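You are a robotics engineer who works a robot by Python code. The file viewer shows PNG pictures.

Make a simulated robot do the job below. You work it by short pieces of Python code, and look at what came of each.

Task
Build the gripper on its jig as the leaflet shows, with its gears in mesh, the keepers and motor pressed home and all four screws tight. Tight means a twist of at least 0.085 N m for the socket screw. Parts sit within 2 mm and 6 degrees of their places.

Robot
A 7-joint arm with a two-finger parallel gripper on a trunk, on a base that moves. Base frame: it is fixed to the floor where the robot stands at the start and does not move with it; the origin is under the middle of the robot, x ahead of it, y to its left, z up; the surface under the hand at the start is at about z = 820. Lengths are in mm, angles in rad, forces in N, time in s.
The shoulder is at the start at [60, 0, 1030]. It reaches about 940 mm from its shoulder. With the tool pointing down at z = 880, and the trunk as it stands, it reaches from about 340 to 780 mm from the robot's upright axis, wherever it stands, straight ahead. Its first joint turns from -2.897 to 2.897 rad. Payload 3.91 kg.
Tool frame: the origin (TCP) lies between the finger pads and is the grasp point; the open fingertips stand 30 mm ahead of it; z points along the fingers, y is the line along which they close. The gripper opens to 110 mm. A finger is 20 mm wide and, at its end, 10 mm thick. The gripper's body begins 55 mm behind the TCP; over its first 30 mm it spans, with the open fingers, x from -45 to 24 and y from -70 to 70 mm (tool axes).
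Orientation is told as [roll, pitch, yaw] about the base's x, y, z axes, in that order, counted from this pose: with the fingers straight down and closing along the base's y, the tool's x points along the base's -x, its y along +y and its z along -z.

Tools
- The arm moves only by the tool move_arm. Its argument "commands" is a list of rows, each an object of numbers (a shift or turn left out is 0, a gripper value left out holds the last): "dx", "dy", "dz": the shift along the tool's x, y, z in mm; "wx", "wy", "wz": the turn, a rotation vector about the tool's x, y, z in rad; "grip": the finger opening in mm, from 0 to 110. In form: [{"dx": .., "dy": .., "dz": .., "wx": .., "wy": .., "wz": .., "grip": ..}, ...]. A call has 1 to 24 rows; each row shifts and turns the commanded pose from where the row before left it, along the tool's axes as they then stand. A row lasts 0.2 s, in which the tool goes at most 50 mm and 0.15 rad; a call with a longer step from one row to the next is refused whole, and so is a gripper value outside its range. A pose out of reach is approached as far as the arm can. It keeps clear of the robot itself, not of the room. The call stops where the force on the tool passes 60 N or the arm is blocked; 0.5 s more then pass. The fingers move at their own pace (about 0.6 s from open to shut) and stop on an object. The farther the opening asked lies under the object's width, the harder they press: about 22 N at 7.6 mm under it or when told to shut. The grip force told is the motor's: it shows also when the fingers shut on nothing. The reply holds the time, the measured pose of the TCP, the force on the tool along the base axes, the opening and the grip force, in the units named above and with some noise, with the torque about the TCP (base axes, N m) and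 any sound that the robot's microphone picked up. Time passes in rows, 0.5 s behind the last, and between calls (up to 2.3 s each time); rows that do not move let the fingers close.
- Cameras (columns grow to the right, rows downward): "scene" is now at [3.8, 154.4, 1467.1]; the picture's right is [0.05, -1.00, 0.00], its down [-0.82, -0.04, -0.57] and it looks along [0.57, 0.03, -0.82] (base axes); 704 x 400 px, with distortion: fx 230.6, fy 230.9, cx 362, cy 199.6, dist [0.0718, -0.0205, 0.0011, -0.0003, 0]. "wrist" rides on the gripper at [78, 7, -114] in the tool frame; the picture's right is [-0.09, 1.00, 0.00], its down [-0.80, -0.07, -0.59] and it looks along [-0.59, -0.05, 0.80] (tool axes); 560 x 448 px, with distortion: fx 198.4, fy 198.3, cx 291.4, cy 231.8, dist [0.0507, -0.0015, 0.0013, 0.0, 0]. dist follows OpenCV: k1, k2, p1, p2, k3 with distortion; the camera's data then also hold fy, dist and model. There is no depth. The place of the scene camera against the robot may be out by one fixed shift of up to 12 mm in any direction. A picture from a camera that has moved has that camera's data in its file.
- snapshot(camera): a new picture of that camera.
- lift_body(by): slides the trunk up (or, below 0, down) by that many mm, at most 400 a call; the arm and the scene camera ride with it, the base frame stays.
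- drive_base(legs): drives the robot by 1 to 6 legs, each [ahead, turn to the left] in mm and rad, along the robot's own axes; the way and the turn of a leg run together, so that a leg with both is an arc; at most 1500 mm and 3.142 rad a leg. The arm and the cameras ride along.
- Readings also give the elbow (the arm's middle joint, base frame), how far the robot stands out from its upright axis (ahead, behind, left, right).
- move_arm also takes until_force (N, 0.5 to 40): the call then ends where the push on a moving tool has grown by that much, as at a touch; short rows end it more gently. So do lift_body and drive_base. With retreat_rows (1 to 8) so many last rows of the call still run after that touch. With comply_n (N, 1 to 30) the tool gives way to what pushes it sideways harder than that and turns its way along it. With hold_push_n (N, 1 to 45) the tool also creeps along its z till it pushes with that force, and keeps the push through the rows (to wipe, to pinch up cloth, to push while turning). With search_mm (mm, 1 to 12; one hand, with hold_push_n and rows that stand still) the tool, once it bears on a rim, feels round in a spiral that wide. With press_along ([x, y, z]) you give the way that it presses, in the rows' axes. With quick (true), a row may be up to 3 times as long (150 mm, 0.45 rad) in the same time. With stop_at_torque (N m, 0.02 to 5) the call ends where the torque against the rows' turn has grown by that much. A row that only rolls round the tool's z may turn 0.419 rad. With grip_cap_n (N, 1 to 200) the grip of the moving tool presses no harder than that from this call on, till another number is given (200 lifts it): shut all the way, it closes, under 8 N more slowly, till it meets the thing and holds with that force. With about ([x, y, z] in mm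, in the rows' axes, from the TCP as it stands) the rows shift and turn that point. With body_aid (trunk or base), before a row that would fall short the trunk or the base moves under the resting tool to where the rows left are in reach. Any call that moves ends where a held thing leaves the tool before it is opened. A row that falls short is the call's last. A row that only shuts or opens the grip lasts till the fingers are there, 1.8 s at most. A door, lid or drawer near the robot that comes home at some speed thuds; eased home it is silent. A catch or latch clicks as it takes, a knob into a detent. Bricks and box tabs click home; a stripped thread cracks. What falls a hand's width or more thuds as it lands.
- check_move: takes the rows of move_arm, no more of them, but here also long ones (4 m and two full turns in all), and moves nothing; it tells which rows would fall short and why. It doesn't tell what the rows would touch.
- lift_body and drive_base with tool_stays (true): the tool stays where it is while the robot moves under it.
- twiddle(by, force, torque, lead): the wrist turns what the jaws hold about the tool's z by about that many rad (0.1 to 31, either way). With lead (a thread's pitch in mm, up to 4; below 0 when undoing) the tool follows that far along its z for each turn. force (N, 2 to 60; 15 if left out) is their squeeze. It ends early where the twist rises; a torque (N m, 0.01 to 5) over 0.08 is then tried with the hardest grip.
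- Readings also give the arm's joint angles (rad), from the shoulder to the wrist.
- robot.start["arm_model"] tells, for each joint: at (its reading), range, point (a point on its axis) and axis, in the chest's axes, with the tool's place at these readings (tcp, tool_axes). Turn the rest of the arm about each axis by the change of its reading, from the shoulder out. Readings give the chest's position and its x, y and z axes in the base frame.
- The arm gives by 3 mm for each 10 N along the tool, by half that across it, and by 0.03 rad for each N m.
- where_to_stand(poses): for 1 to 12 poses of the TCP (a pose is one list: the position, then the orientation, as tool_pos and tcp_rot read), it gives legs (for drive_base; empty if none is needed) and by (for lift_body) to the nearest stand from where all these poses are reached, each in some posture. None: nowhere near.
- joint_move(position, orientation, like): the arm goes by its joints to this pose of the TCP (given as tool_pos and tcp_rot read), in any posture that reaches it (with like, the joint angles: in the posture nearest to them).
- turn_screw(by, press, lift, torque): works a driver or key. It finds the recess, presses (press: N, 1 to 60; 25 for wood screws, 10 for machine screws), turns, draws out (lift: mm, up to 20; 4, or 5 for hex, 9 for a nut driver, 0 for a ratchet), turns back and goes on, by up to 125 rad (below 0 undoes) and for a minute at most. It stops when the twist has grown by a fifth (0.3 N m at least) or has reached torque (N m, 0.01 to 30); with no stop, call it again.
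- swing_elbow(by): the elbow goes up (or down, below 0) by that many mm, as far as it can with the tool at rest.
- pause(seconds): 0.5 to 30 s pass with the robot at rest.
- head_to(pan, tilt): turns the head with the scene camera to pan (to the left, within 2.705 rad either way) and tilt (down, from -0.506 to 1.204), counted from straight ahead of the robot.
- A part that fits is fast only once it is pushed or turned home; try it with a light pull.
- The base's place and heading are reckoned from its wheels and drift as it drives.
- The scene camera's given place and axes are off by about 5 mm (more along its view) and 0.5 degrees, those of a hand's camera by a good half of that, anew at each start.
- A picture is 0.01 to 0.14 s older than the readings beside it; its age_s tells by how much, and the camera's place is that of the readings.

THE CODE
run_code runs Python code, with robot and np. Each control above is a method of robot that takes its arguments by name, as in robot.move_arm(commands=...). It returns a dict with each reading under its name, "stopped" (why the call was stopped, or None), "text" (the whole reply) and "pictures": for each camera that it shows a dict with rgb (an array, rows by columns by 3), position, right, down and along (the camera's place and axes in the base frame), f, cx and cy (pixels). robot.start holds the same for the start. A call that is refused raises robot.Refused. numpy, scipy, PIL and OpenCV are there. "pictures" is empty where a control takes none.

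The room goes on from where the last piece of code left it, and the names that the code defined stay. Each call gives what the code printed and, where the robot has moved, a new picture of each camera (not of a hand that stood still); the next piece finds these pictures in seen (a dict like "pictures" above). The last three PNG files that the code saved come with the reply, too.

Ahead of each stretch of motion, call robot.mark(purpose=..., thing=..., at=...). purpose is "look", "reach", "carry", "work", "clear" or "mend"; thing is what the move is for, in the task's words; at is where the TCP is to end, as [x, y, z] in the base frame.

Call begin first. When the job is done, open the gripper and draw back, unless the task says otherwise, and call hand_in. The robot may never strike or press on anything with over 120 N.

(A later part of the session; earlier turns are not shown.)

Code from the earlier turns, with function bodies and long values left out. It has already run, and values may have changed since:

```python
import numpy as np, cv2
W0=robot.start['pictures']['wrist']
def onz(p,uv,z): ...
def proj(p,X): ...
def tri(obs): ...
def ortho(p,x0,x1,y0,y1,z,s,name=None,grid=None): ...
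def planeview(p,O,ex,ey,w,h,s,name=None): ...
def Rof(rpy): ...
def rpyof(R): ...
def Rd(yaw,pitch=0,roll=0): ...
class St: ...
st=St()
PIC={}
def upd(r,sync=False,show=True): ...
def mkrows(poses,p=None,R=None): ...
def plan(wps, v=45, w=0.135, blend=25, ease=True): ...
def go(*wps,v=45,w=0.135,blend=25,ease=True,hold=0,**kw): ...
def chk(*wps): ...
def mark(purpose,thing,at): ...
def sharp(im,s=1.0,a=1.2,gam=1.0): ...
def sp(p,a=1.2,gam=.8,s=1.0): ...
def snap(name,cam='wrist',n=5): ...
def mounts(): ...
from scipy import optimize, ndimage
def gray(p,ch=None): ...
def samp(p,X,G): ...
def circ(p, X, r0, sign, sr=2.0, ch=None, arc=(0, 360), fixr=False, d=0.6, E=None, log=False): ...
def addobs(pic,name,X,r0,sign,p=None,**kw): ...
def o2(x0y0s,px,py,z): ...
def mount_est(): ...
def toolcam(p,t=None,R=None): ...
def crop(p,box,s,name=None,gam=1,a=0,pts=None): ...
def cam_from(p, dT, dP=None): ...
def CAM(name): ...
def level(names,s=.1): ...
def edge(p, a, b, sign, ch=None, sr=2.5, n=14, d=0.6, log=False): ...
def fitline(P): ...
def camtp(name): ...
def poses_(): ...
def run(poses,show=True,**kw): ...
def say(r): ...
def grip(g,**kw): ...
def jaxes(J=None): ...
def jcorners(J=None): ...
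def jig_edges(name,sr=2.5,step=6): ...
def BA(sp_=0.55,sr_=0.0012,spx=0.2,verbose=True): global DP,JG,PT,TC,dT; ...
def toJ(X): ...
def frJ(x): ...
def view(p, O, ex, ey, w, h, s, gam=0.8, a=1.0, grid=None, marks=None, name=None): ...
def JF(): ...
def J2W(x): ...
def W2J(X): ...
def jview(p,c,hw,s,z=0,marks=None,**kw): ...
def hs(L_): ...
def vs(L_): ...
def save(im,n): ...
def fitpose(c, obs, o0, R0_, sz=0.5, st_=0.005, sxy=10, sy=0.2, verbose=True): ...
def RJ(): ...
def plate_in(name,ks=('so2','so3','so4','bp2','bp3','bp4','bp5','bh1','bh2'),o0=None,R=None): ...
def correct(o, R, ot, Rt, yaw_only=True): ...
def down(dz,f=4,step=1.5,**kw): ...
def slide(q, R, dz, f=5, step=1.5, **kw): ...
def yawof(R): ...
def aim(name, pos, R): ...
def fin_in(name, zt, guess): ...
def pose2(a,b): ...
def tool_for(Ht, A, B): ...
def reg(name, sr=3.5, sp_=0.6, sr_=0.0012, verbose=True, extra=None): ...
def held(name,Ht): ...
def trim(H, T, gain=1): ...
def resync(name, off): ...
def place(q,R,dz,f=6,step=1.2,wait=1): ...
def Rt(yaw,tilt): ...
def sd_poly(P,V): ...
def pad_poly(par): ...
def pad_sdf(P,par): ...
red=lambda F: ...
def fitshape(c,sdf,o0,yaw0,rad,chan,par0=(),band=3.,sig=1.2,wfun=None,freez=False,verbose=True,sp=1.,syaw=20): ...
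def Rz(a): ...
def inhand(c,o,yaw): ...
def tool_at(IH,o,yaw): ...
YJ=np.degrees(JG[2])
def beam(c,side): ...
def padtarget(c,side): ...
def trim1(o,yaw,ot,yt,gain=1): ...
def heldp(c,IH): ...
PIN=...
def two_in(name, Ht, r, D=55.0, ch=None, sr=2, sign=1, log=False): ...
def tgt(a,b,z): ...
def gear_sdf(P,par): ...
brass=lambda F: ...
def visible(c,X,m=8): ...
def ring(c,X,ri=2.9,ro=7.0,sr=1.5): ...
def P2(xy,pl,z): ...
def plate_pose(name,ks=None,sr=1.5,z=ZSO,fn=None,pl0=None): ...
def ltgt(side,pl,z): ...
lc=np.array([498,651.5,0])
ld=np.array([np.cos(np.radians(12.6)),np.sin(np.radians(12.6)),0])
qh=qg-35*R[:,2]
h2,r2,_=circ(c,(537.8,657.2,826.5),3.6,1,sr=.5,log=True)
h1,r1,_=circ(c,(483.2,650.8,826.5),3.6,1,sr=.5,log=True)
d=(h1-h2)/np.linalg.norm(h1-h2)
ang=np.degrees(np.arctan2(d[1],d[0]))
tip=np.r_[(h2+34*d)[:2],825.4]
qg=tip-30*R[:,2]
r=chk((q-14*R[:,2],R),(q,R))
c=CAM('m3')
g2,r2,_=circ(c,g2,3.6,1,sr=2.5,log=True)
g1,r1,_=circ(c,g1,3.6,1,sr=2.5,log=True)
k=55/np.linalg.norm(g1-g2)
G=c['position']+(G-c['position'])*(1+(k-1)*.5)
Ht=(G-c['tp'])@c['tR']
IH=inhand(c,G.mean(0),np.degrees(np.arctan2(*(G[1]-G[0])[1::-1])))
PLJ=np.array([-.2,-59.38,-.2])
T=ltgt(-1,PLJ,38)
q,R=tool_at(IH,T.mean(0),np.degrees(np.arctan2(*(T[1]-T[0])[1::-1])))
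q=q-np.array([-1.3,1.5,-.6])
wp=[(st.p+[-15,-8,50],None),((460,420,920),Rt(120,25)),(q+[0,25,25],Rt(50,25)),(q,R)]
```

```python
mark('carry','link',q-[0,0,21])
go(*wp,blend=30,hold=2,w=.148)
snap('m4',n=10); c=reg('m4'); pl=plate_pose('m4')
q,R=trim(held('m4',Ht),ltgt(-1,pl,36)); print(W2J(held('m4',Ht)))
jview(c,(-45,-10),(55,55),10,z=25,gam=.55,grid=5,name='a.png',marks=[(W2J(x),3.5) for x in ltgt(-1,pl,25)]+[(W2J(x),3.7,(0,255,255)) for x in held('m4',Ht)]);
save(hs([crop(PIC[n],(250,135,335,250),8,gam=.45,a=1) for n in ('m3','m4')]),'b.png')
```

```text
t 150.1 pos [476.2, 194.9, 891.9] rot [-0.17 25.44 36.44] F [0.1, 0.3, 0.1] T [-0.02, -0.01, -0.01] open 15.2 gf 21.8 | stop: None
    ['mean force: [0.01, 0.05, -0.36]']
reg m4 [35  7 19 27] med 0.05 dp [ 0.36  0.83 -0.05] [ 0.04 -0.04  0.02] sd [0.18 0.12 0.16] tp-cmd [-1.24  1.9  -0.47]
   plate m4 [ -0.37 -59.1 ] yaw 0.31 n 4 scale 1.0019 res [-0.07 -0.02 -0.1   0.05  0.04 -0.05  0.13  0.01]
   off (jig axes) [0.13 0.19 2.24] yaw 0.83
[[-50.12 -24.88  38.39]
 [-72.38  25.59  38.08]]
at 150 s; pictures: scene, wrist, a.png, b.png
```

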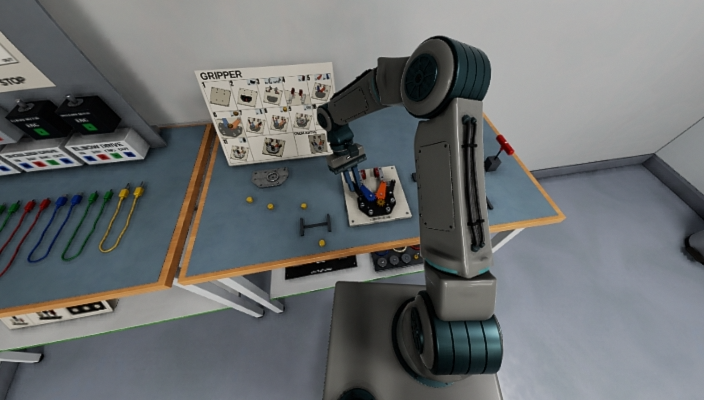

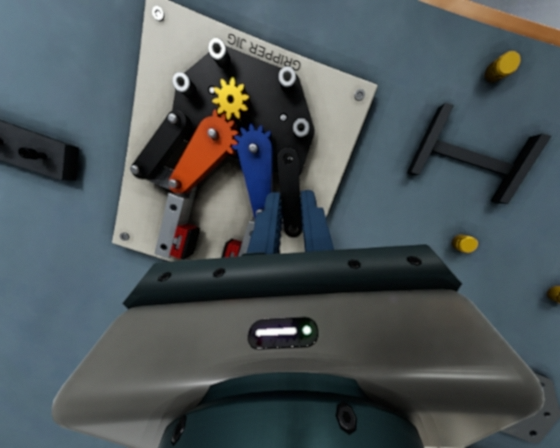

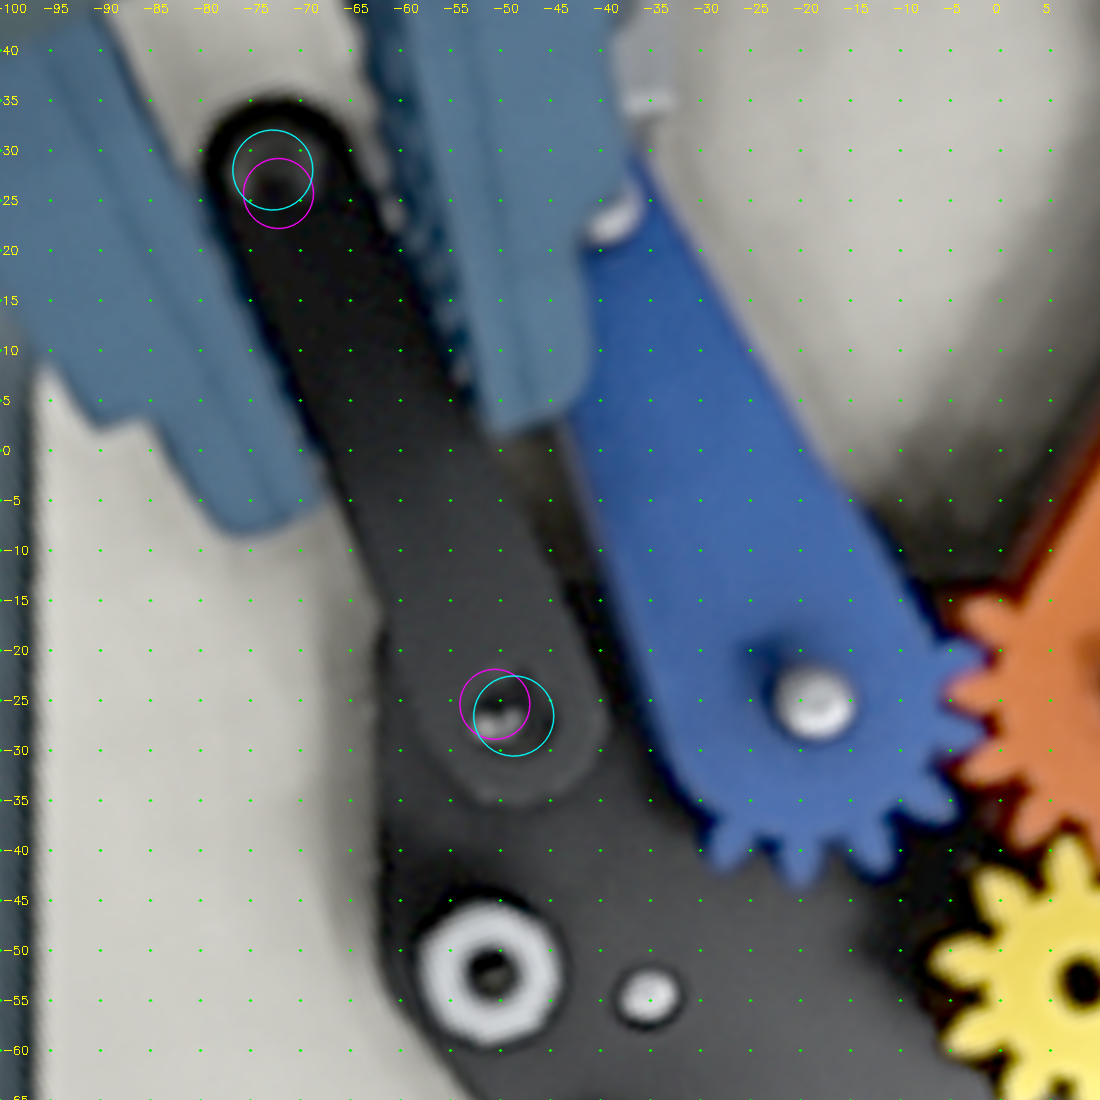

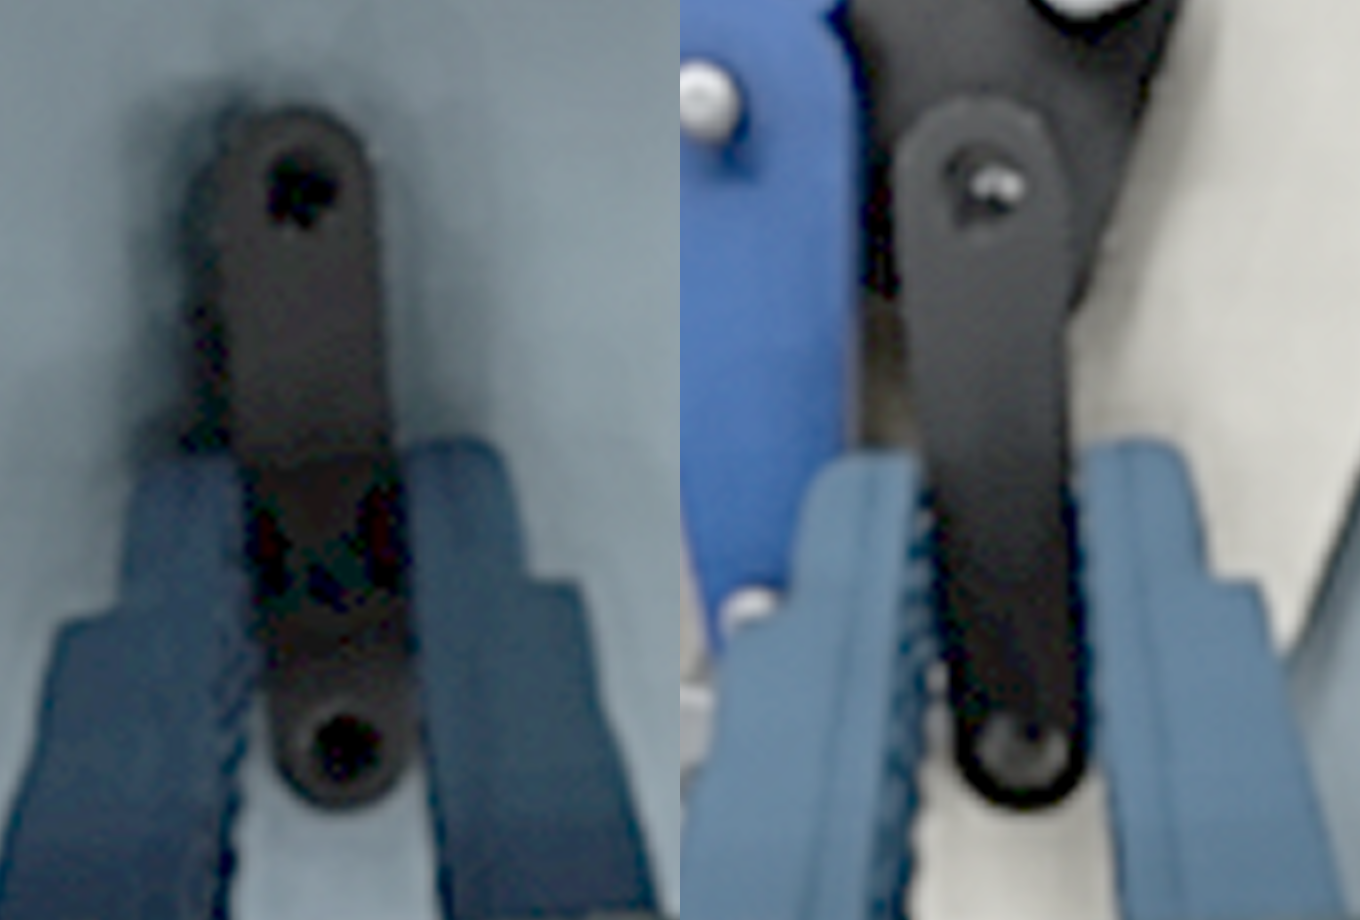

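```python
PIN['fL2']=(-72.35,25.4)
q,R=trim(held('m4',Ht),ltgt(-1,pl,36),gain=.8)
r=place(q,R,25,f=5,step=1.5,wait=0)
snap('m5'); c=reg('m5'); pl=plate_pose('m5'); trim(held('m5',Ht),ltgt(-1,pl,16))
jview(c,(-45,-10),(55,55),10,z=17,gam=.55,grid=5,name='a.png',marks=[(W2J(x),3.5) for x in ltgt(-1,pl,25)]);
```

```text
off (jig axes) [0.21 0.34 2.24] yaw 0.57
t 153.9 pos [476.2, 195.4, 872.8] rot [-0.06 25.38 35.92] F [0.4, -0.3, 0.8] T [0.0, -0.02, -0.03] open 15.2 gf 22.2 | stop: stopped in row 17: the force on the tool changed by as much as was asked; the commanded pose now lies on the row's line, as far along as the tool got
reg m5 [32  4 19 19] med 0.05 dp [-0.4   0.44 -1.  ] [ 0.02 -0.   -0.02] sd [0.15 0.1  0.16] tp-cmd [-0.87  1.8  -0.12]
   plate m5 [ -0.08 -58.93] yaw -0.03 n 4 scale 1.0019 res [-0.06 -0.01 -0.11  0.06  0.03 -0.04  0.14 -0.  ]
   off (jig axes) [-0.05  0.18  2.3 ] yaw -0.56
at 154 s; pictures: scene, wrist, a.png
```

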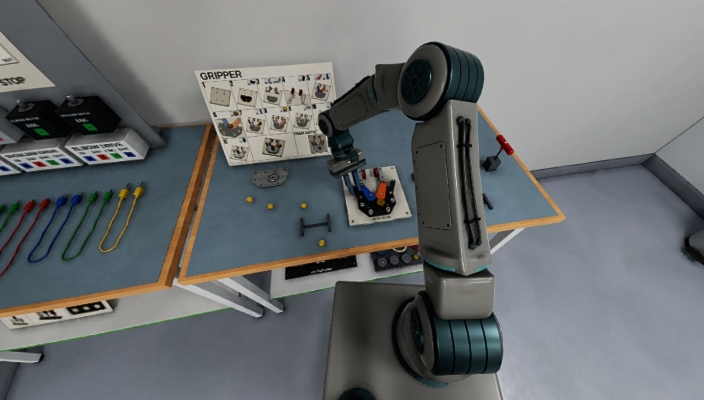

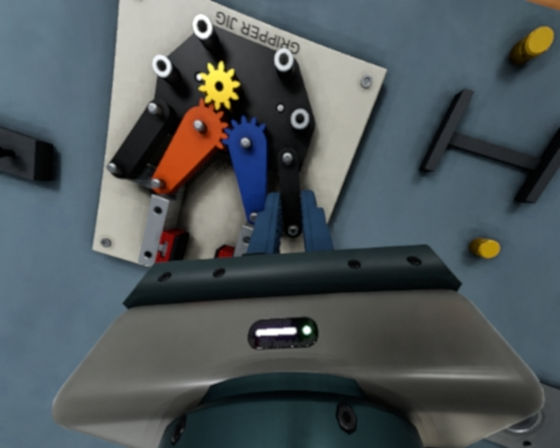

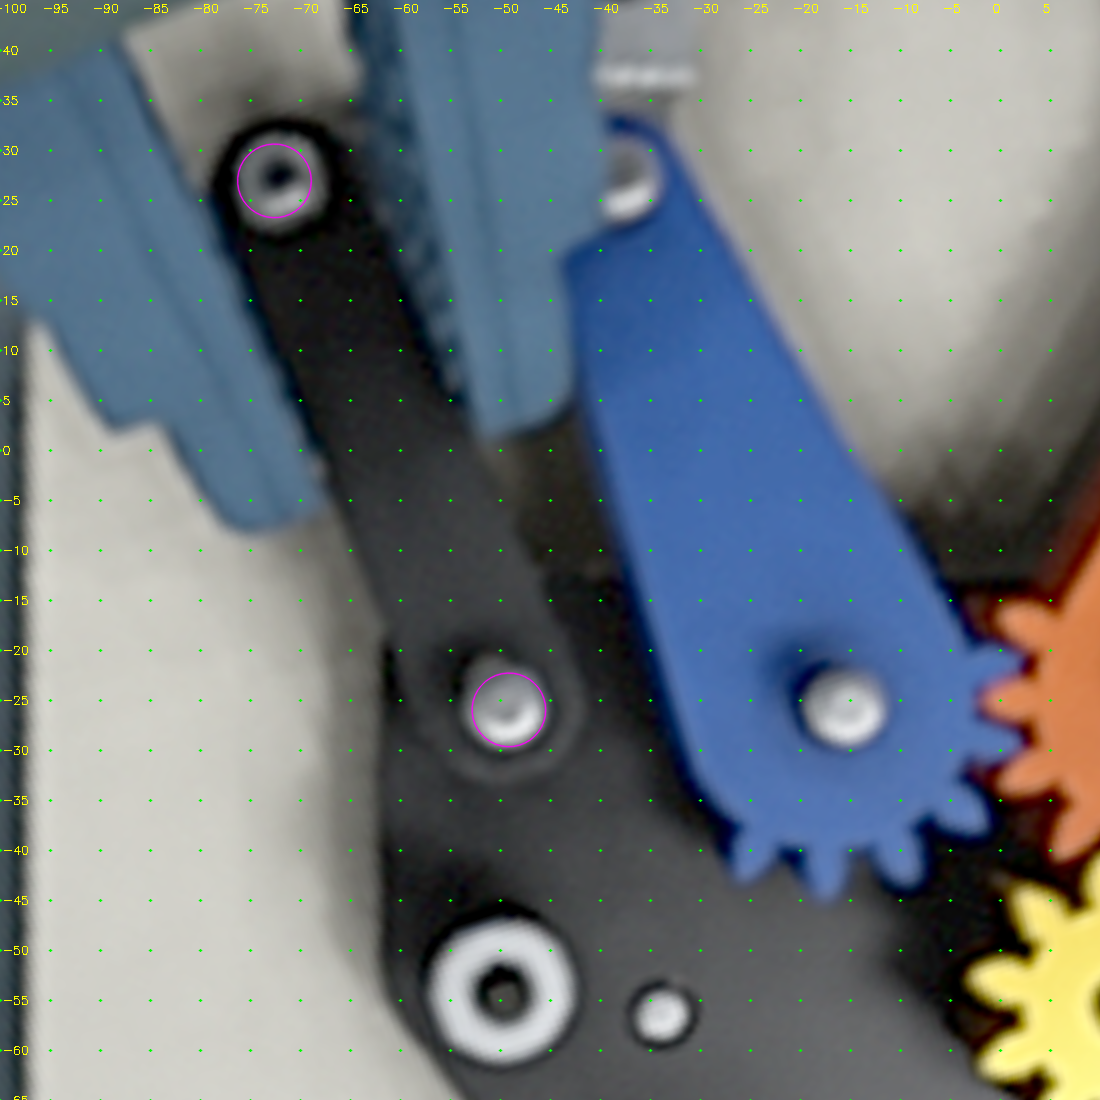

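```python
mark('clear','link',st.p+[0,0,40])
grip(19)
snap('m6'); reg('m6'); PLJ=plate_pose('m6')
KG={'k1':(282,276),'k2':(407,354),'k3':(400,460),'k4':(423,532)}
rows=[]
for k,ns in (('k1',('m6','m4','b1','g3')),('k2',('m6','g1','g2','b1')),('k3',('g1','b3','b5','w0')),('k4',('m2','m3','b3','w0'))):
    x,y=KG[k]; rows.append(hs([ortho(sp(CAM(n),gam=.8),x-18,x+18,y-18,y+18,832,8,grid=10)[:288,:288] for n in ns]))
save(vs(rows),'a.png')
```

```text
t 154.7 pos [475.1, 195.7, 872.3] rot [-0.06 25.38 35.92] F [-0.2, -0.6, -0.1] T [-0.01, -0.01, 0.02] open 19.4 gf 0.1 | stop: None
    ['mean force: [-0.57, 0.78, 0.18]']
reg m6 [32  3 18 20] med 0.05 dp [ 0.61  1.5  -0.39] [-0.01 -0.01 -0.03] sd [0.15 0.1  0.15] tp-cmd [-1.83  1.89 -0.11]
   plate m6 [  0.42 -59.05] yaw -0.29 n 4 scale 1.0025 res [-0.09 -0.02 -0.11  0.05  0.03 -0.    0.17 -0.03]
at 155 s; pictures: scene, wrist, a.png
```

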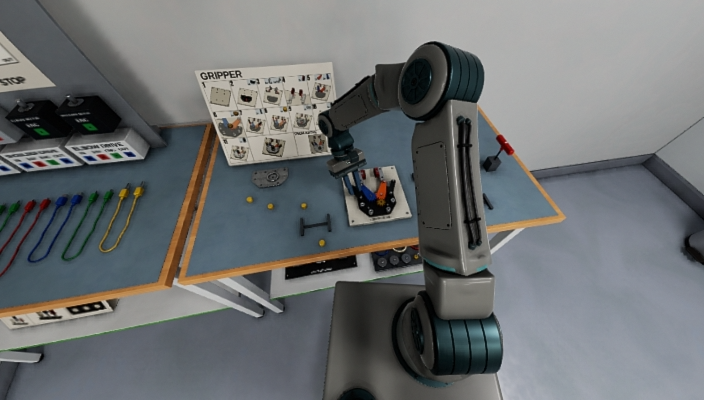

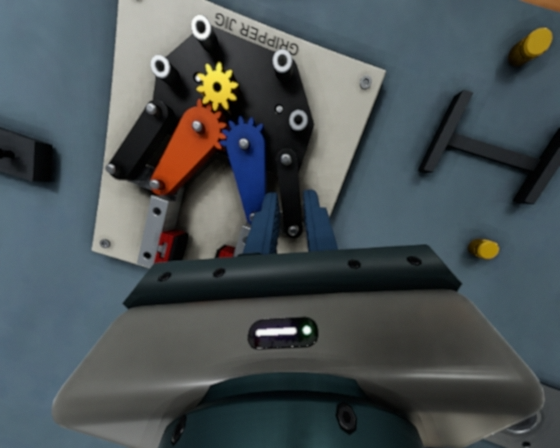

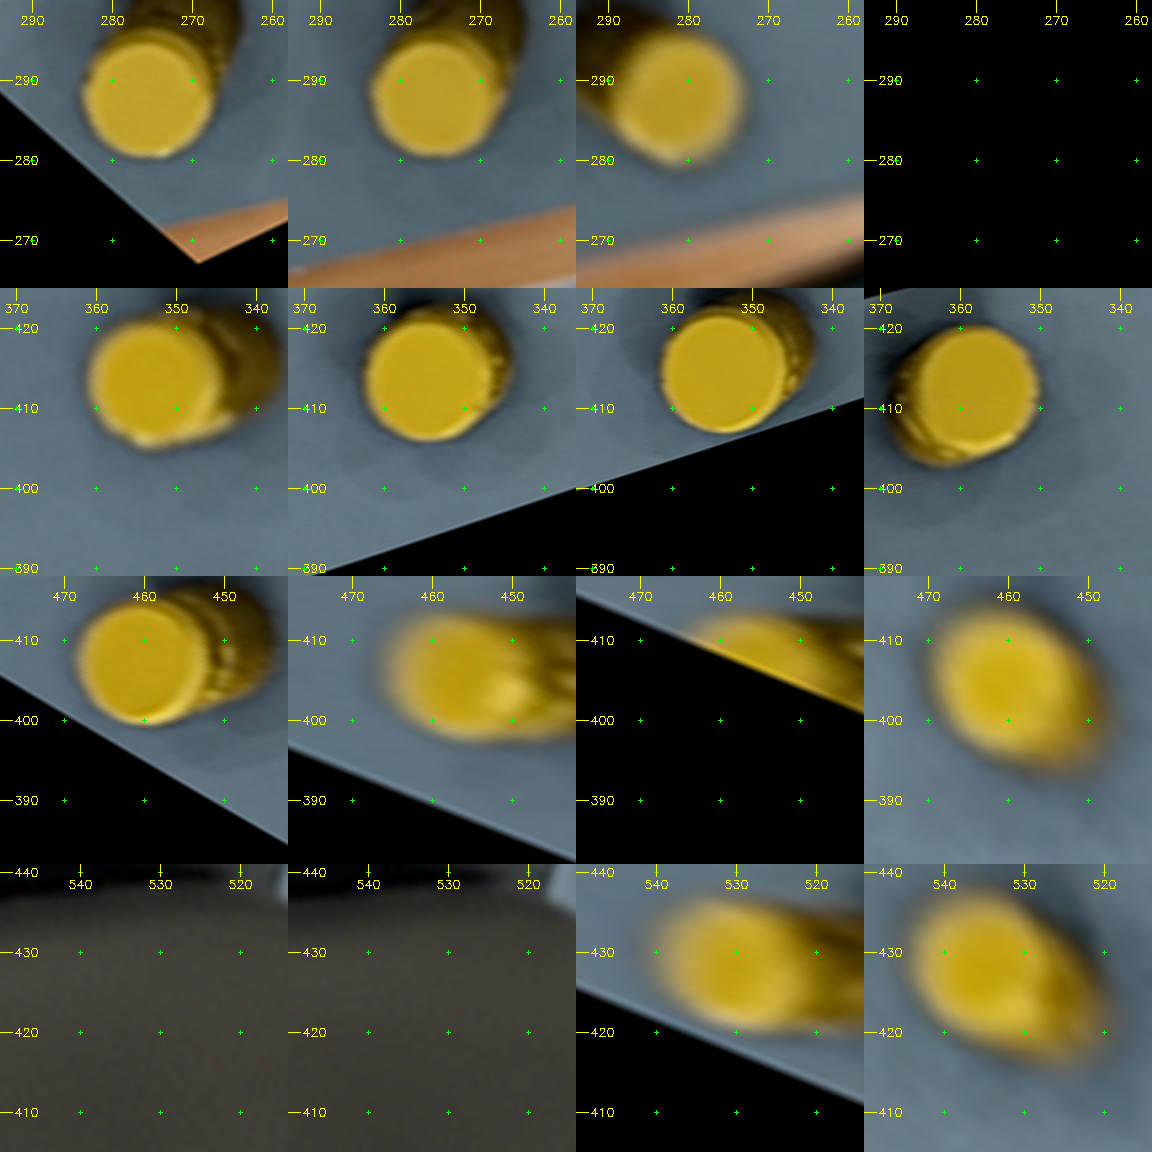

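```python
YCH=(.5,.5,-.3)
def ktop(c,X,sr=1.5,r=7.4): return circ(c,X,r,-1,sr=sr,ch=YCH,d=.7)
KP={}
for k,obs in (('k1',[('m6',(288,275.5)),('m4',(287.5,276)),('b1',(288,281))]),('k2',[('m6',(413,353)),('m4',(413,353)),('g1',(413.5,354.3)),('g2',(414.3,353.7)),('b1',(412.5,357.7))]),('k3',[('g1',(407,460.3))])):
    oo=[]
    for n,xy in obs:
        c=CAM(n); X,r_,s_=ktop(c,(*xy,832)); oo.append((c,proj(c,X))); print(k,n,X,round(r_,2),round(s_,1))
    if len(oo)>1: KP[k],res=tri(oo); print('==',KP[k],res)
    else: KP[k]=onz(oo[0][0],oo[0][1],829.5)
KP['k4']=onz(W0,proj(CAM('w0'),(428.5,536,832)),829.5); print(KP)
```

```text
k1 m6 [287.59 275.6  832.  ] 7.36 6.6
k1 m4 [287.71 275.72 832.  ] 7.28 6.2
k1 b1 [287.74 281.56 832.  ] 7.82 5.0
== [284.7  277.5  827.99] [array([-1.2 ,  1.38]), array([-0.4 ,  0.56]), array([0.01, 0.91])]
k2 m6 [413.1  352.57 832.  ] 7.88 6.1
k2 m4 [412.98 352.46 832.  ] 7.79 5.8
k2 g1 [413.5 354.4 832. ] 7.61 7.7
k2 g2 [414.46 353.47 832.  ] 7.63 8.2
k2 b1 [412.17 358.1  832.  ] 7.72 7.2
== [412.6  356.03 827.66] [array([-0.95,  0.14]), array([-0.42,  0.44]), array([0.16, 0.17]), array([ 1.96, -1.05]), array([-0.07,  1.44])]
k3 g1 [407.15 459.94 832.  ] 7.78 6.8
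{'k1': array([284.7 , 277.5 , 827.99]), 'k2': array([412.6 , 356.03, 827.66]), 'k3': array([406.52, 462.35, 829.5 ]), 'k4': array([426.59, 537.25, 829.5 ])}
at 155 s; pictures: none, as the robot has not moved
```

```python
ZK=828.2
def k_hover(k,name,via=None):
    X=np.r_[KP[k][:2],851.]; R=Rd(YJ); mark('reach','keeper',X)
    top=st.p+[0,0,38]
    wp=[(top,None)]+([via] if via else [])+[(X+[0,0,52]+(top-X)*[1,1,0]/np.linalg.norm((top-X)[:2])*25,R,32),(X+[0,0,30],R)]
    go(*wp,blend=30,hold=1)
    snap(name); c=CAM(name); Y,r_,s_=ktop(c,np.r_[KP[k][:2],ZK],sr=4); print(Y,r_,s_,c['tp']-st.p); return Y
def k_grab(Y,hn,name):
    q,R=aim(hn,np.r_[Y[:2],851.],Rd(YJ))
    run(plan([(q,R,26)],v=20)+[(q,R,None),(q,R,0)])
    snap(name); c=CAM(name); z=np.mean([c['tp'][2],st.r['tool_pos'][2]-.4]); print('z',c['tp'][2],st.r['tool_pos'][2],st.p[2])
    X,r_,s_=ktop(c,c['tp']+c['tR']@np.array([0,0,z-ZK]),sr=2.5); T=c['tR'].T@(X-c['tp']); print('in hand',T,r_,s_)
    return T
Y=k_hover('k2','k2a')
KT=k_grab(Y,'k2a','k2b')
c=CAM('k2b'); a=view(c,c['tp']+c['tR']@[0,0,KT[2]],c['tR'][:,1]*-1,c['tR'][:,0]*-1,(-20,20),(-20,20),18,grid=2,gam=.8,marks=[(c['tp']+c['tR']@KT,7.5)])
c=CAM('k2a'); b=view(c,Y,c['tR'][:,1]*-1,c['tR'][:,0]*-1,(-20,20),(-20,20),18,grid=2,gam=.8,marks=[(Y,7.5)]); save(hs([a,b]),'a.png')
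```

```text
t 156.8 pos [409.1, 358.2, 881.6] rot [-0.23  0.23 12.89] F [0.8, 0.0, 0.6] T [-0.02, 0.03, 0.01] open 32.5 gf 0.0 | stop: None
[413.56 354.81 828.2 ] 7.978253651921701 5.199594512855144 [-2.84  1.01 -0.84]
t 158.2 pos [414.1, 355.3, 850.4] rot [-0.17  0.23 12.55] F [-0.4, -0.4, -0.1] T [0.01, 0.02, 0.03] open 14.8 gf 22.0 | stop: None
    ['mean force: [0.31, -0.16, 0.57]']
z 849.2976343396805 850.4 851.8420533984377
in hand [ 7.19  0.31 21.48] 5.338174873105915 3.782651463333178
at 158 s; pictures: scene, wrist, a.png
```

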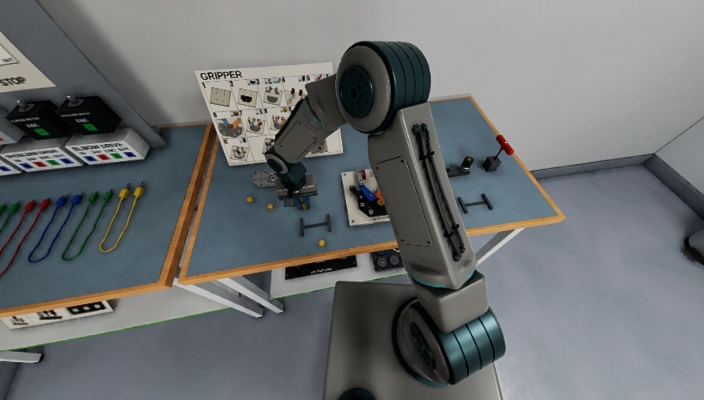

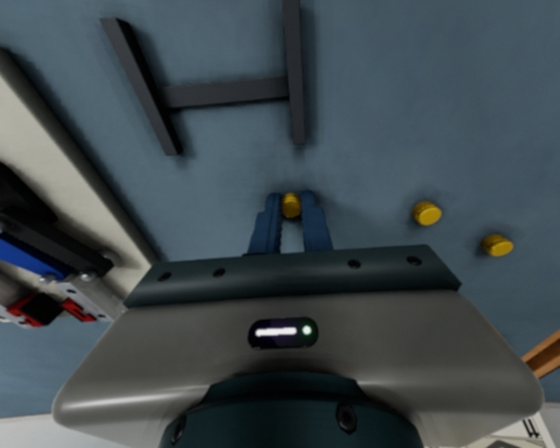

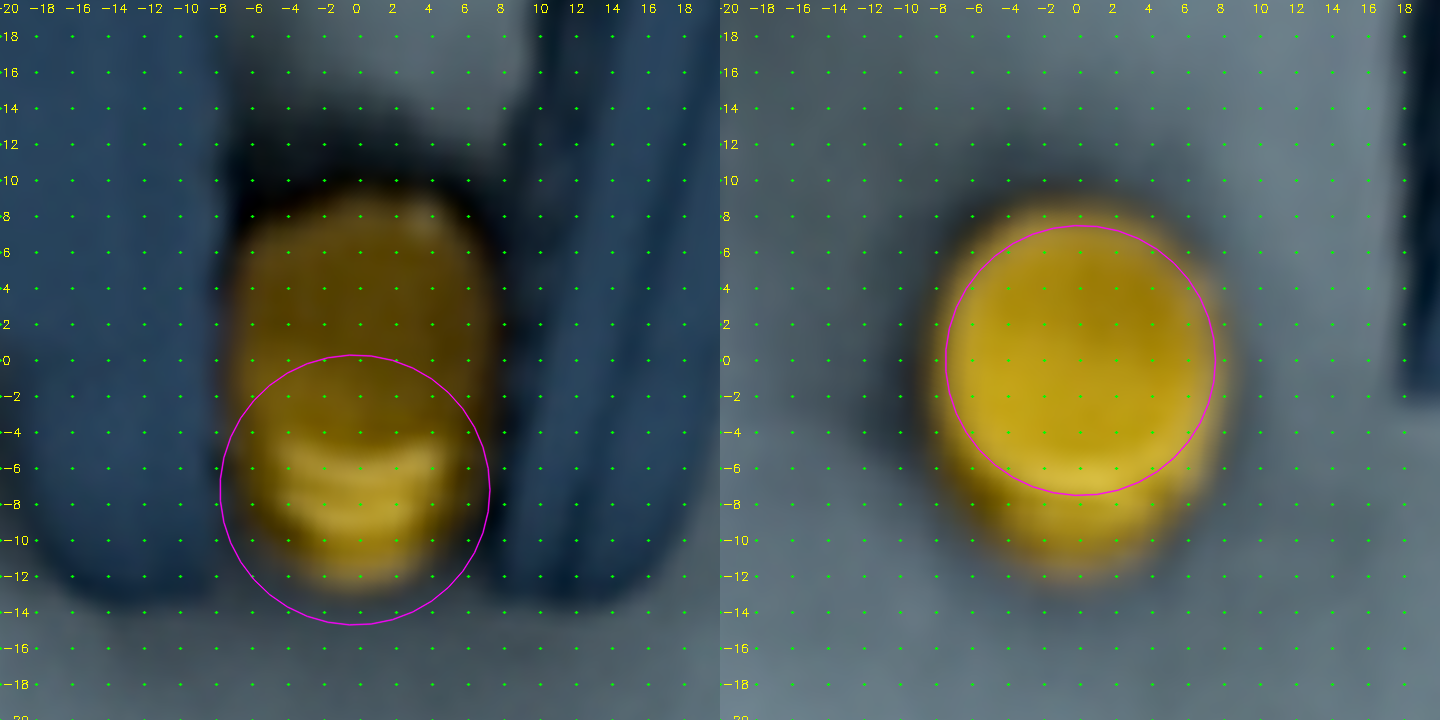

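```python
def k_sil(name,zt,x0=0):
    # silhouette ends along tool x, on the plane at tool depth zt
    c=CAM(name); F=c['f32']; G=ndimage.spline_filter(F[...,0]-F[...,2]); xs=np.arange(-18,18,.05)
    pr=np.mean([samp(c,c['tp']+np.c_[xs+x0,np.full(len(xs),y),np.full(len(xs),zt)]@c['tR'].T,G) for y in (-1.5,-.5,.5,1.5)],0)
    def cross(sgn):
        i=np.where((sgn*xs>6)&(sgn*xs<14.5))[0]; g=-sgn*np.gradient(ndimage.gaussian_filter1d(pr,8)); j=i[np.argmax(g[i]/(np.maximum(pr[i],0)+40))]; return xs[j]+x0
    a,b=cross(-1),cross(1); print('   silhouette',round(a,2),round(b,2),'len',round(b-a,2)); return np.array([(a+b)/2,0.05,zt])
KT=k_sil('k2b',849.7-824); print(KT)
KH=11.
def k_target(pin,zb): return J2W([*PIN[pin],zb+KH/2])   # keeper's centre with its underside at zb
def k_carry(pin,KT,name):
    R=Rd(YJ); q=k_target(pin,30.5)-R@KT-np.array([-1.5,1.6,-.8]); mark('carry','keeper',q-[0,0,14])
    d=(st.p-q)*[1,1,0]; d/=np.linalg.norm(d)
    go((st.p+[0,0,55],None),(q+[0,0,20]+d*15,R),(q,R),blend=25,hold=2)
    snap(name); c=reg(name); K2=k_sil(name,KT[2],KT[0]); print(K2,KT)
    return c
c=k_carry('fL2',KT,'k2c')
trim1(c['tp']+c['tR']@KT,0,k_target('fL2',28),0)
jview(c,(-20,20),(75,40),10,z=25.5,gam=.7,grid=5,name='a.png',marks=[((*PIN[k],25.5),2.4) for k in PIN]);
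```

```text
silhouette -12.35 11.35 len 23.7
[-0.5   0.05 25.7 ]
t 160.2 pos [484.0, 201.3, 891.1] rot [-0.11  0.17 13.01] F [-0.4, 0.0, 0.7] T [-0.01, -0.02, 0.0] open 14.8 gf 22.3 | stop: None
    ['mean force: [0.33, -0.17, -0.15]']
reg k2c [28 12 22  0] med 0.04 dp [ 0.4  -0.59  0.97] [ 0.03 -0.02 -0.12] sd [0.28 0.14 0.21] tp-cmd [-1.54  1.9   0.25]
   silhouette -10.15 11.55 len 21.7
[ 0.7   0.05 25.7 ] [-0.5   0.05 25.7 ]
   off (jig axes) [-0.31 -0.08  3.55] yaw 0.00
at 160 s; pictures: scene, wrist, a.png
```

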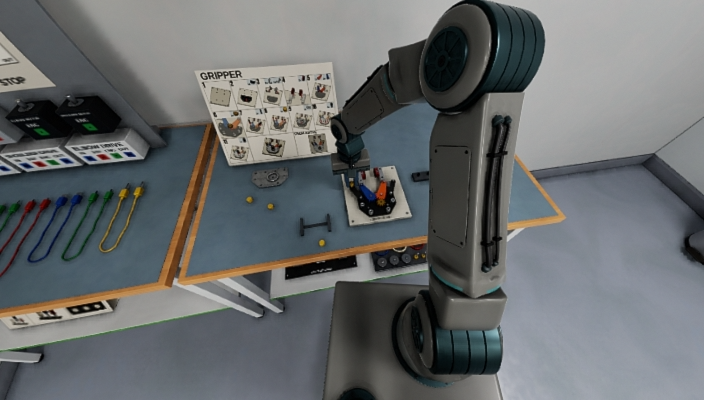

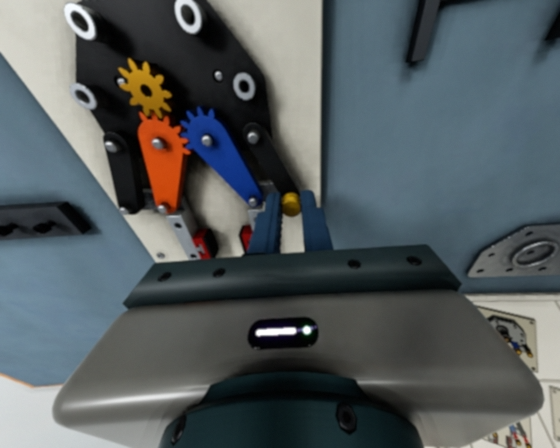

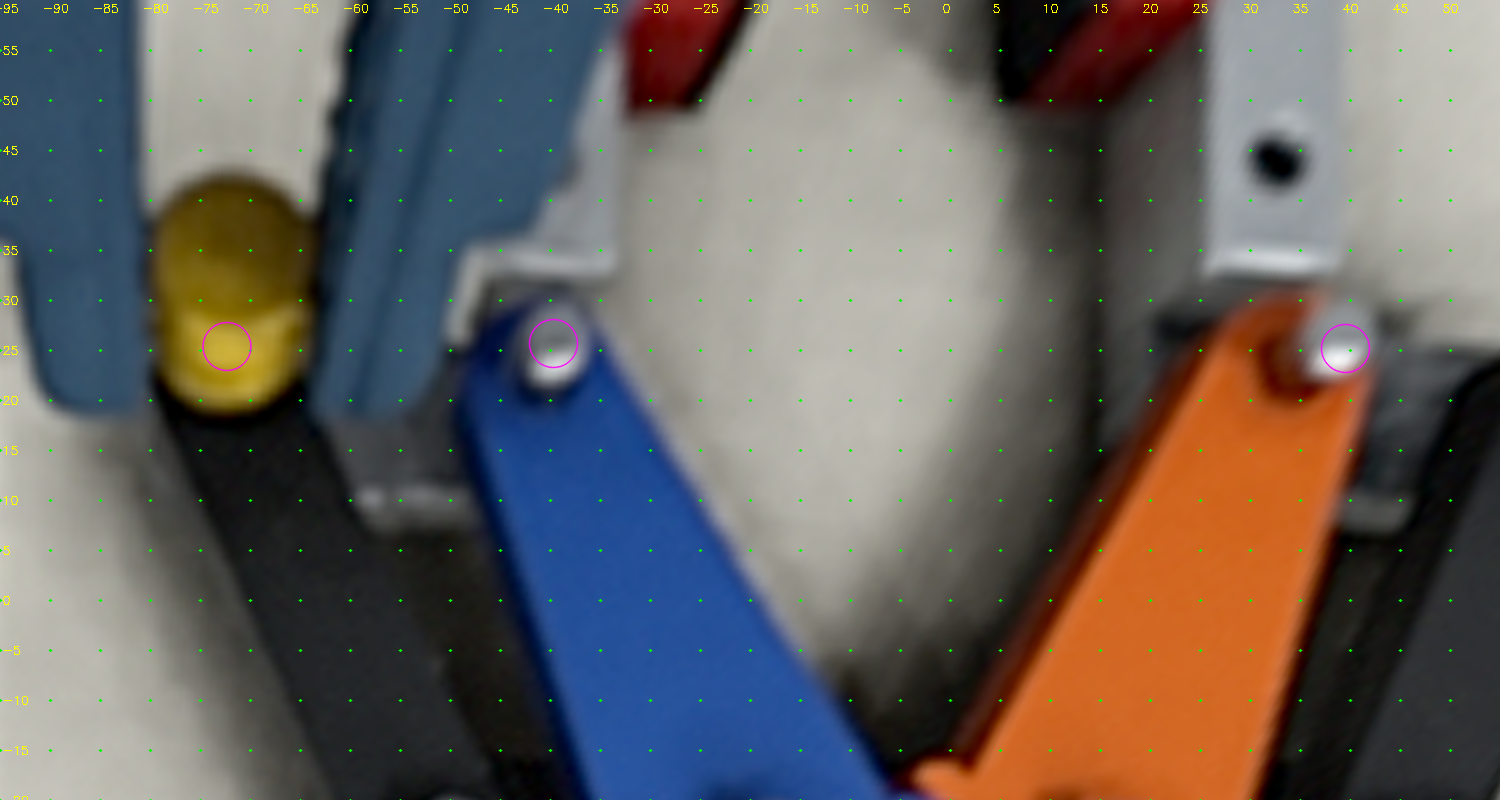

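```python
def tview(name,zt,hw=16,s=22,cx=0,marks=None,gam=.8,a=0):
    c=CAM(name); mk=[(c['tp']+c['tR']@np.array(m[0],float),)+tuple(m[1:]) for m in marks] if marks else None
    return view(c,c['tp']+c['tR']@[0,0,zt],-c['tR'][:,1],-c['tR'][:,0],(-hw,hw),(-hw-cx,hw-cx),s,grid=2,gam=gam,a=a,marks=mk)
mk=[((0,0,25.7-5.5),7),((0,0,25.7-4.5),7.8,(0,255,255)),((0,0,25.7+5.5),7.8)]
save(hs([tview(n,25.7,marks=mk) for n in ('k2b','k2c')]),'a.png')
for n in ('k2b','k2c'):
    c=CAM(n); xs=np.arange(-15,15.1,1.); X=c['tp']+np.c_[xs,0*xs,0*xs+25.7]@c['tR'].T
    for ch in range(3): print(np.round(samp(c,X,ndimage.spline_filter(c['f32'][...,ch]))).astype(int).tolist())
```

```text
[11, 8, 10, 26, 50, 64, 66, 66, 66, 67, 68, 69, 71, 75, 81, 87, 92, 99, 122, 152, 155, 157, 155, 133, 120, 98, 60, 43, 43, 45, 47]
[18, 12, 10, 20, 38, 48, 48, 48, 48, 48, 49, 49, 50, 54, 59, 64, 67, 73, 94, 123, 125, 127, 125, 104, 95, 82, 57, 50, 55, 58, 61]
[22, 14, 6, 6, 10, 10, 4, 2, 2, 2, 2, 2, 1, 2, 2, 3, 2, 1, 12, 31, 26, 26, 27, 14, 21, 37, 42, 52, 61, 66, 69]
[139, 137, 134, 121, 87, 54, 48, 51, 51, 51, 52, 55, 63, 75, 85, 91, 94, 101, 121, 153, 172, 178, 167, 147, 140, 116, 61, 14, 4, 5, 5]
[137, 135, 132, 117, 80, 44, 34, 36, 36, 36, 35, 38, 44, 54, 63, 68, 70, 75, 93, 122, 139, 144, 133, 114, 110, 91, 46, 7, 3, 6, 6]
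[126, 124, 121, 105, 65, 23, 6, 3, 2, 2, 1, 0, 0, 4, 5, 4, 3, 1, 9, 25, 30, 29, 21, 9, 14, 17, 4, 0, 1, 5, 6]
at 160 s; pictures: a.png
```

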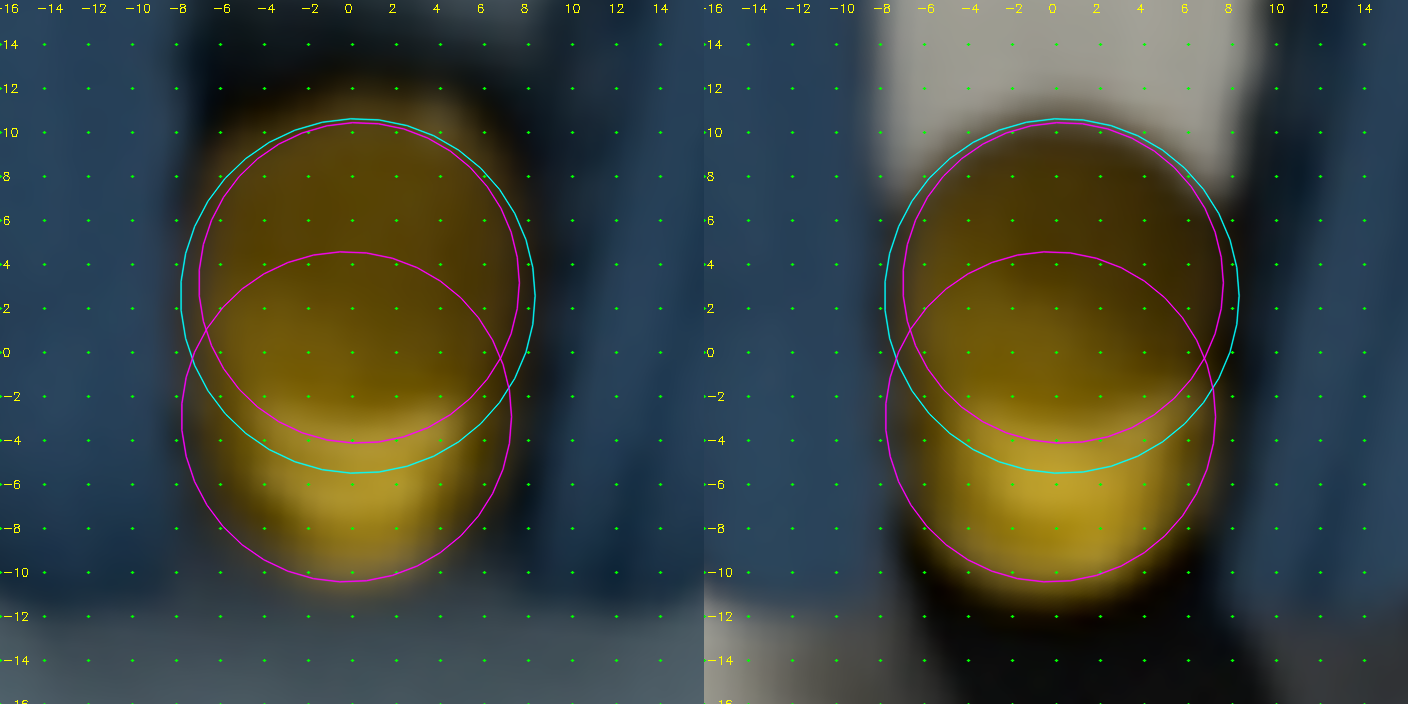

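```python
def k_sil(name,zt,x0=0):
    c=CAM(name); G=ndimage.spline_filter((np.maximum(c['f32'][...,0],0)/100)**1.7); xs=np.arange(-16,16,.05)
    pr=np.mean([samp(c,c['tp']+np.c_[xs+x0,np.full(len(xs),y),np.full(len(xs),zt)]@c['tR'].T,G) for y in (-1,0,1)],0); g=np.abs(np.gradient(ndimage.gaussian_filter1d(pr,5)))
    def cross(sgn):
        i=np.where((sgn*xs>8.8)&(sgn*xs<13.5))[0]; j=i[np.argmax(g[i])]; return xs[j]+x0
    a,b=cross(-1),cross(1); print('   silhouette',round(a,2),round(b,2),'len',round(b-a,2)); return np.array([(a+b)/2,0.05,zt])
print(k_sil('k2b',25.7),k_sil('k2c',25.7))
c=CAM('k2c'); q,R=trim1(c['tp']+c['tR']@KT,0,k_target('fL2',29.5),0,gain=.8)
r=place(q,R,19,f=8,step=1.3,wait=0)
snap('k2d'); c=reg('k2d'); trim1(c['tp']+c['tR']@KT,0,k_target('fL2',16),0); k_sil('k2d',25.7)
save(hs([tview(n,25.7,marks=mk) for n in ('k2c','k2d')]),'a.png')
```

```text
silhouette -11.15 10.2 len 21.35
   silhouette -11.2 10.35 len 21.55
[-0.47  0.05 25.7 ] [-0.42  0.05 25.7 ]
   off (jig axes) [-0.31 -0.08  2.05] yaw 0.00
t 162.7 pos [483.6, 200.2, 879.7] rot [ 0.    0.17 13.01] F [0.1, 0.1, 1.0] T [0.04, -0.01, -0.02] open 14.8 gf 22.2 | stop: stopped in row 10: the force on the tool changed by as much as was asked; the commanded pose now lies on the row's line, as far along as the tool got
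reg k2d [23  0 21  0] med 0.04 dp [ 0.08 -0.44  0.19] [-0.01 -0.01  0.02] sd [0.6  0.17 0.19] tp-cmd [-1.58  1.91  0.11]
   off (jig axes) [-0.07 -0.05  3.92] yaw 0.00
   silhouette -11.05 10.2 len 21.25
at 163 s; pictures: scene, wrist, a.png
```

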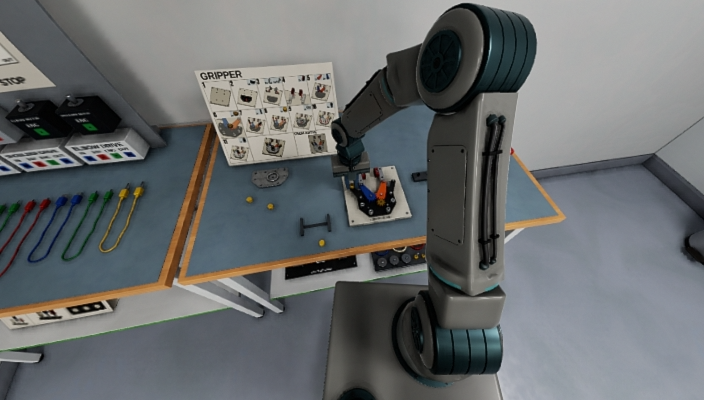

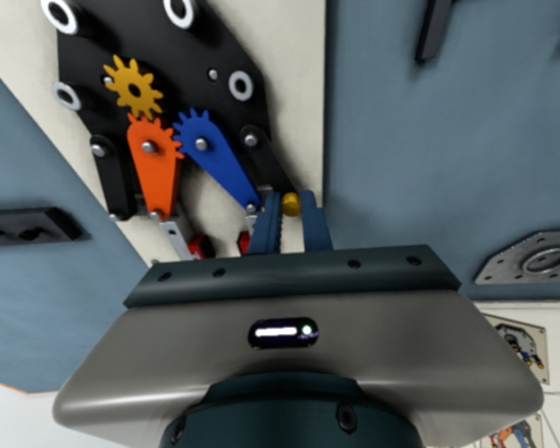

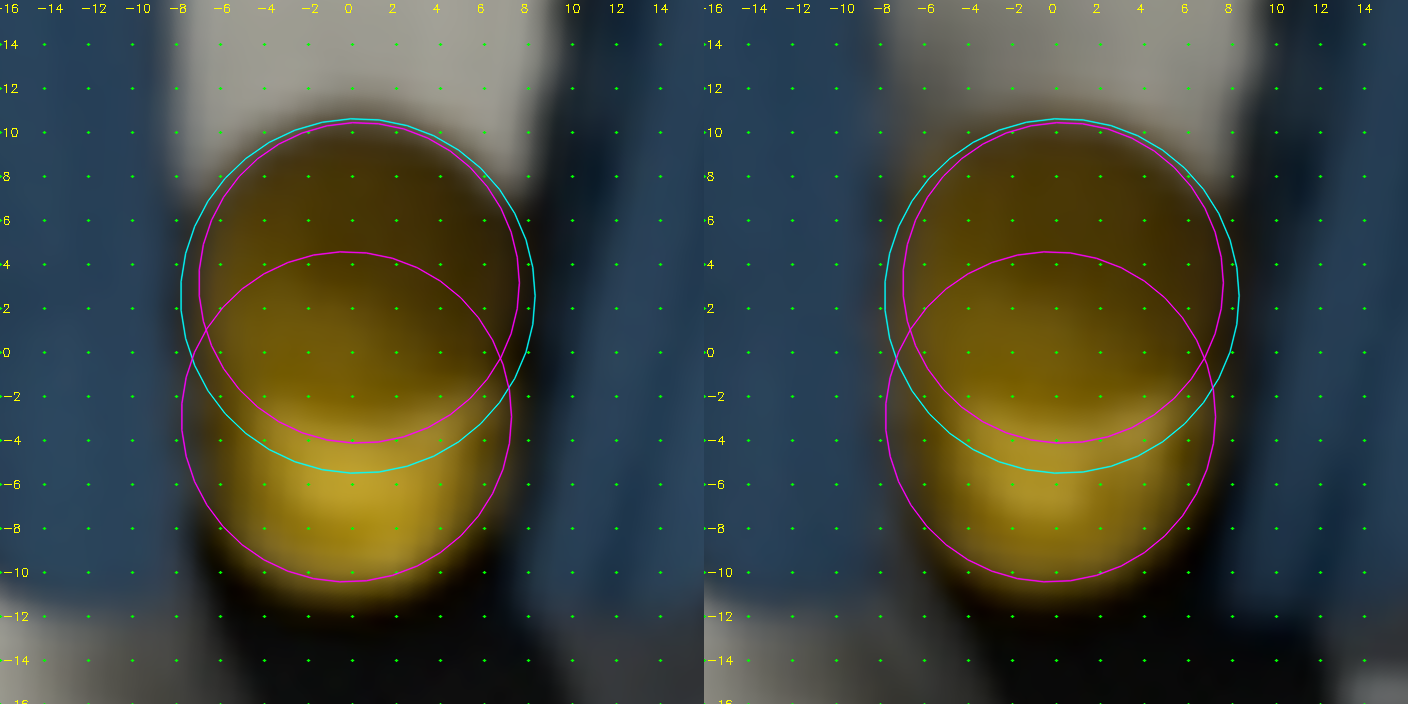

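```python
mark('work','keeper',st.p-[0,0,3])
r=slide(st.p,st.R,14,f=25,step=.8); print(r['text'])
snap('k2e'); c=reg('k2e'); trim1(c['tp']+c['tR']@KT,0,k_target('fL2',16),0); k_sil('k2e',25.7)
save(hs([tview(n,25.7,marks=mk) for n in ('k2d','k2e')]),'a.png')
```

```text
t 166.3 pos [483.3, 200.5, 880.8] rot [ 0.    0.06 13.01] F [1.5, -0.3, 4.0] T [0.02, -0.02, 0.0] open 14.8 gf 21.9 | stop: stopped in row 16: the force on the tool changed by as much as was asked; the commanded pose now lies on the row's line, as far along as the tool got
t: 166.3
tool_pos: [483.3, 200.5, 880.8]
tcp_rot: [0.0, 0.001, 0.227]
ft_force: [1.5, -0.3, 4.0]
ft_torque: [0.02, -0.02, 0.0]
opening: 14.8
grasp_force: 21.9
joint angles: [-0.072, 0.583, 0.469, 1.953, -0.398, 0.698, 0.555]
elbow: [295.8, 34.2, 1329.1]
joints allow a turn about the tool's z of: [3.665, -4.189]
trunk travel left (down, up): [-478.0, 132.0]
robot x, y, heading: [-1.6, -0.4, 0.003]
stands out: [544.0, 250.0, 261.0, 258.0]
chest position: [-0.5, -0.1, 1032.7]
chest axes: [[1.0, 0.0, 0.0], [0.0, 1.0, -0.0001], [0.0, 0.0001, 1.0]]
head pan, tilt: [0.052, 0.969]
stopped in row 16: the force on the tool changed by as much as was asked; the commanded pose now lies on the row's line, as far along as the tool got
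reg k2e [24  0 21  0] med 0.03 dp [ 0.07 -0.35 -0.09] [ 0.   -0.01 -0.03] sd [0.6  0.17 0.19] tp-cmd [-1.06  1.88 -0.1 ]
   off (jig axes) [0.12 0.5  3.7 ] yaw 0.00
   silhouette -11.1 10.2 len 21.3
at 166 s; pictures: scene, wrist, a.png
```

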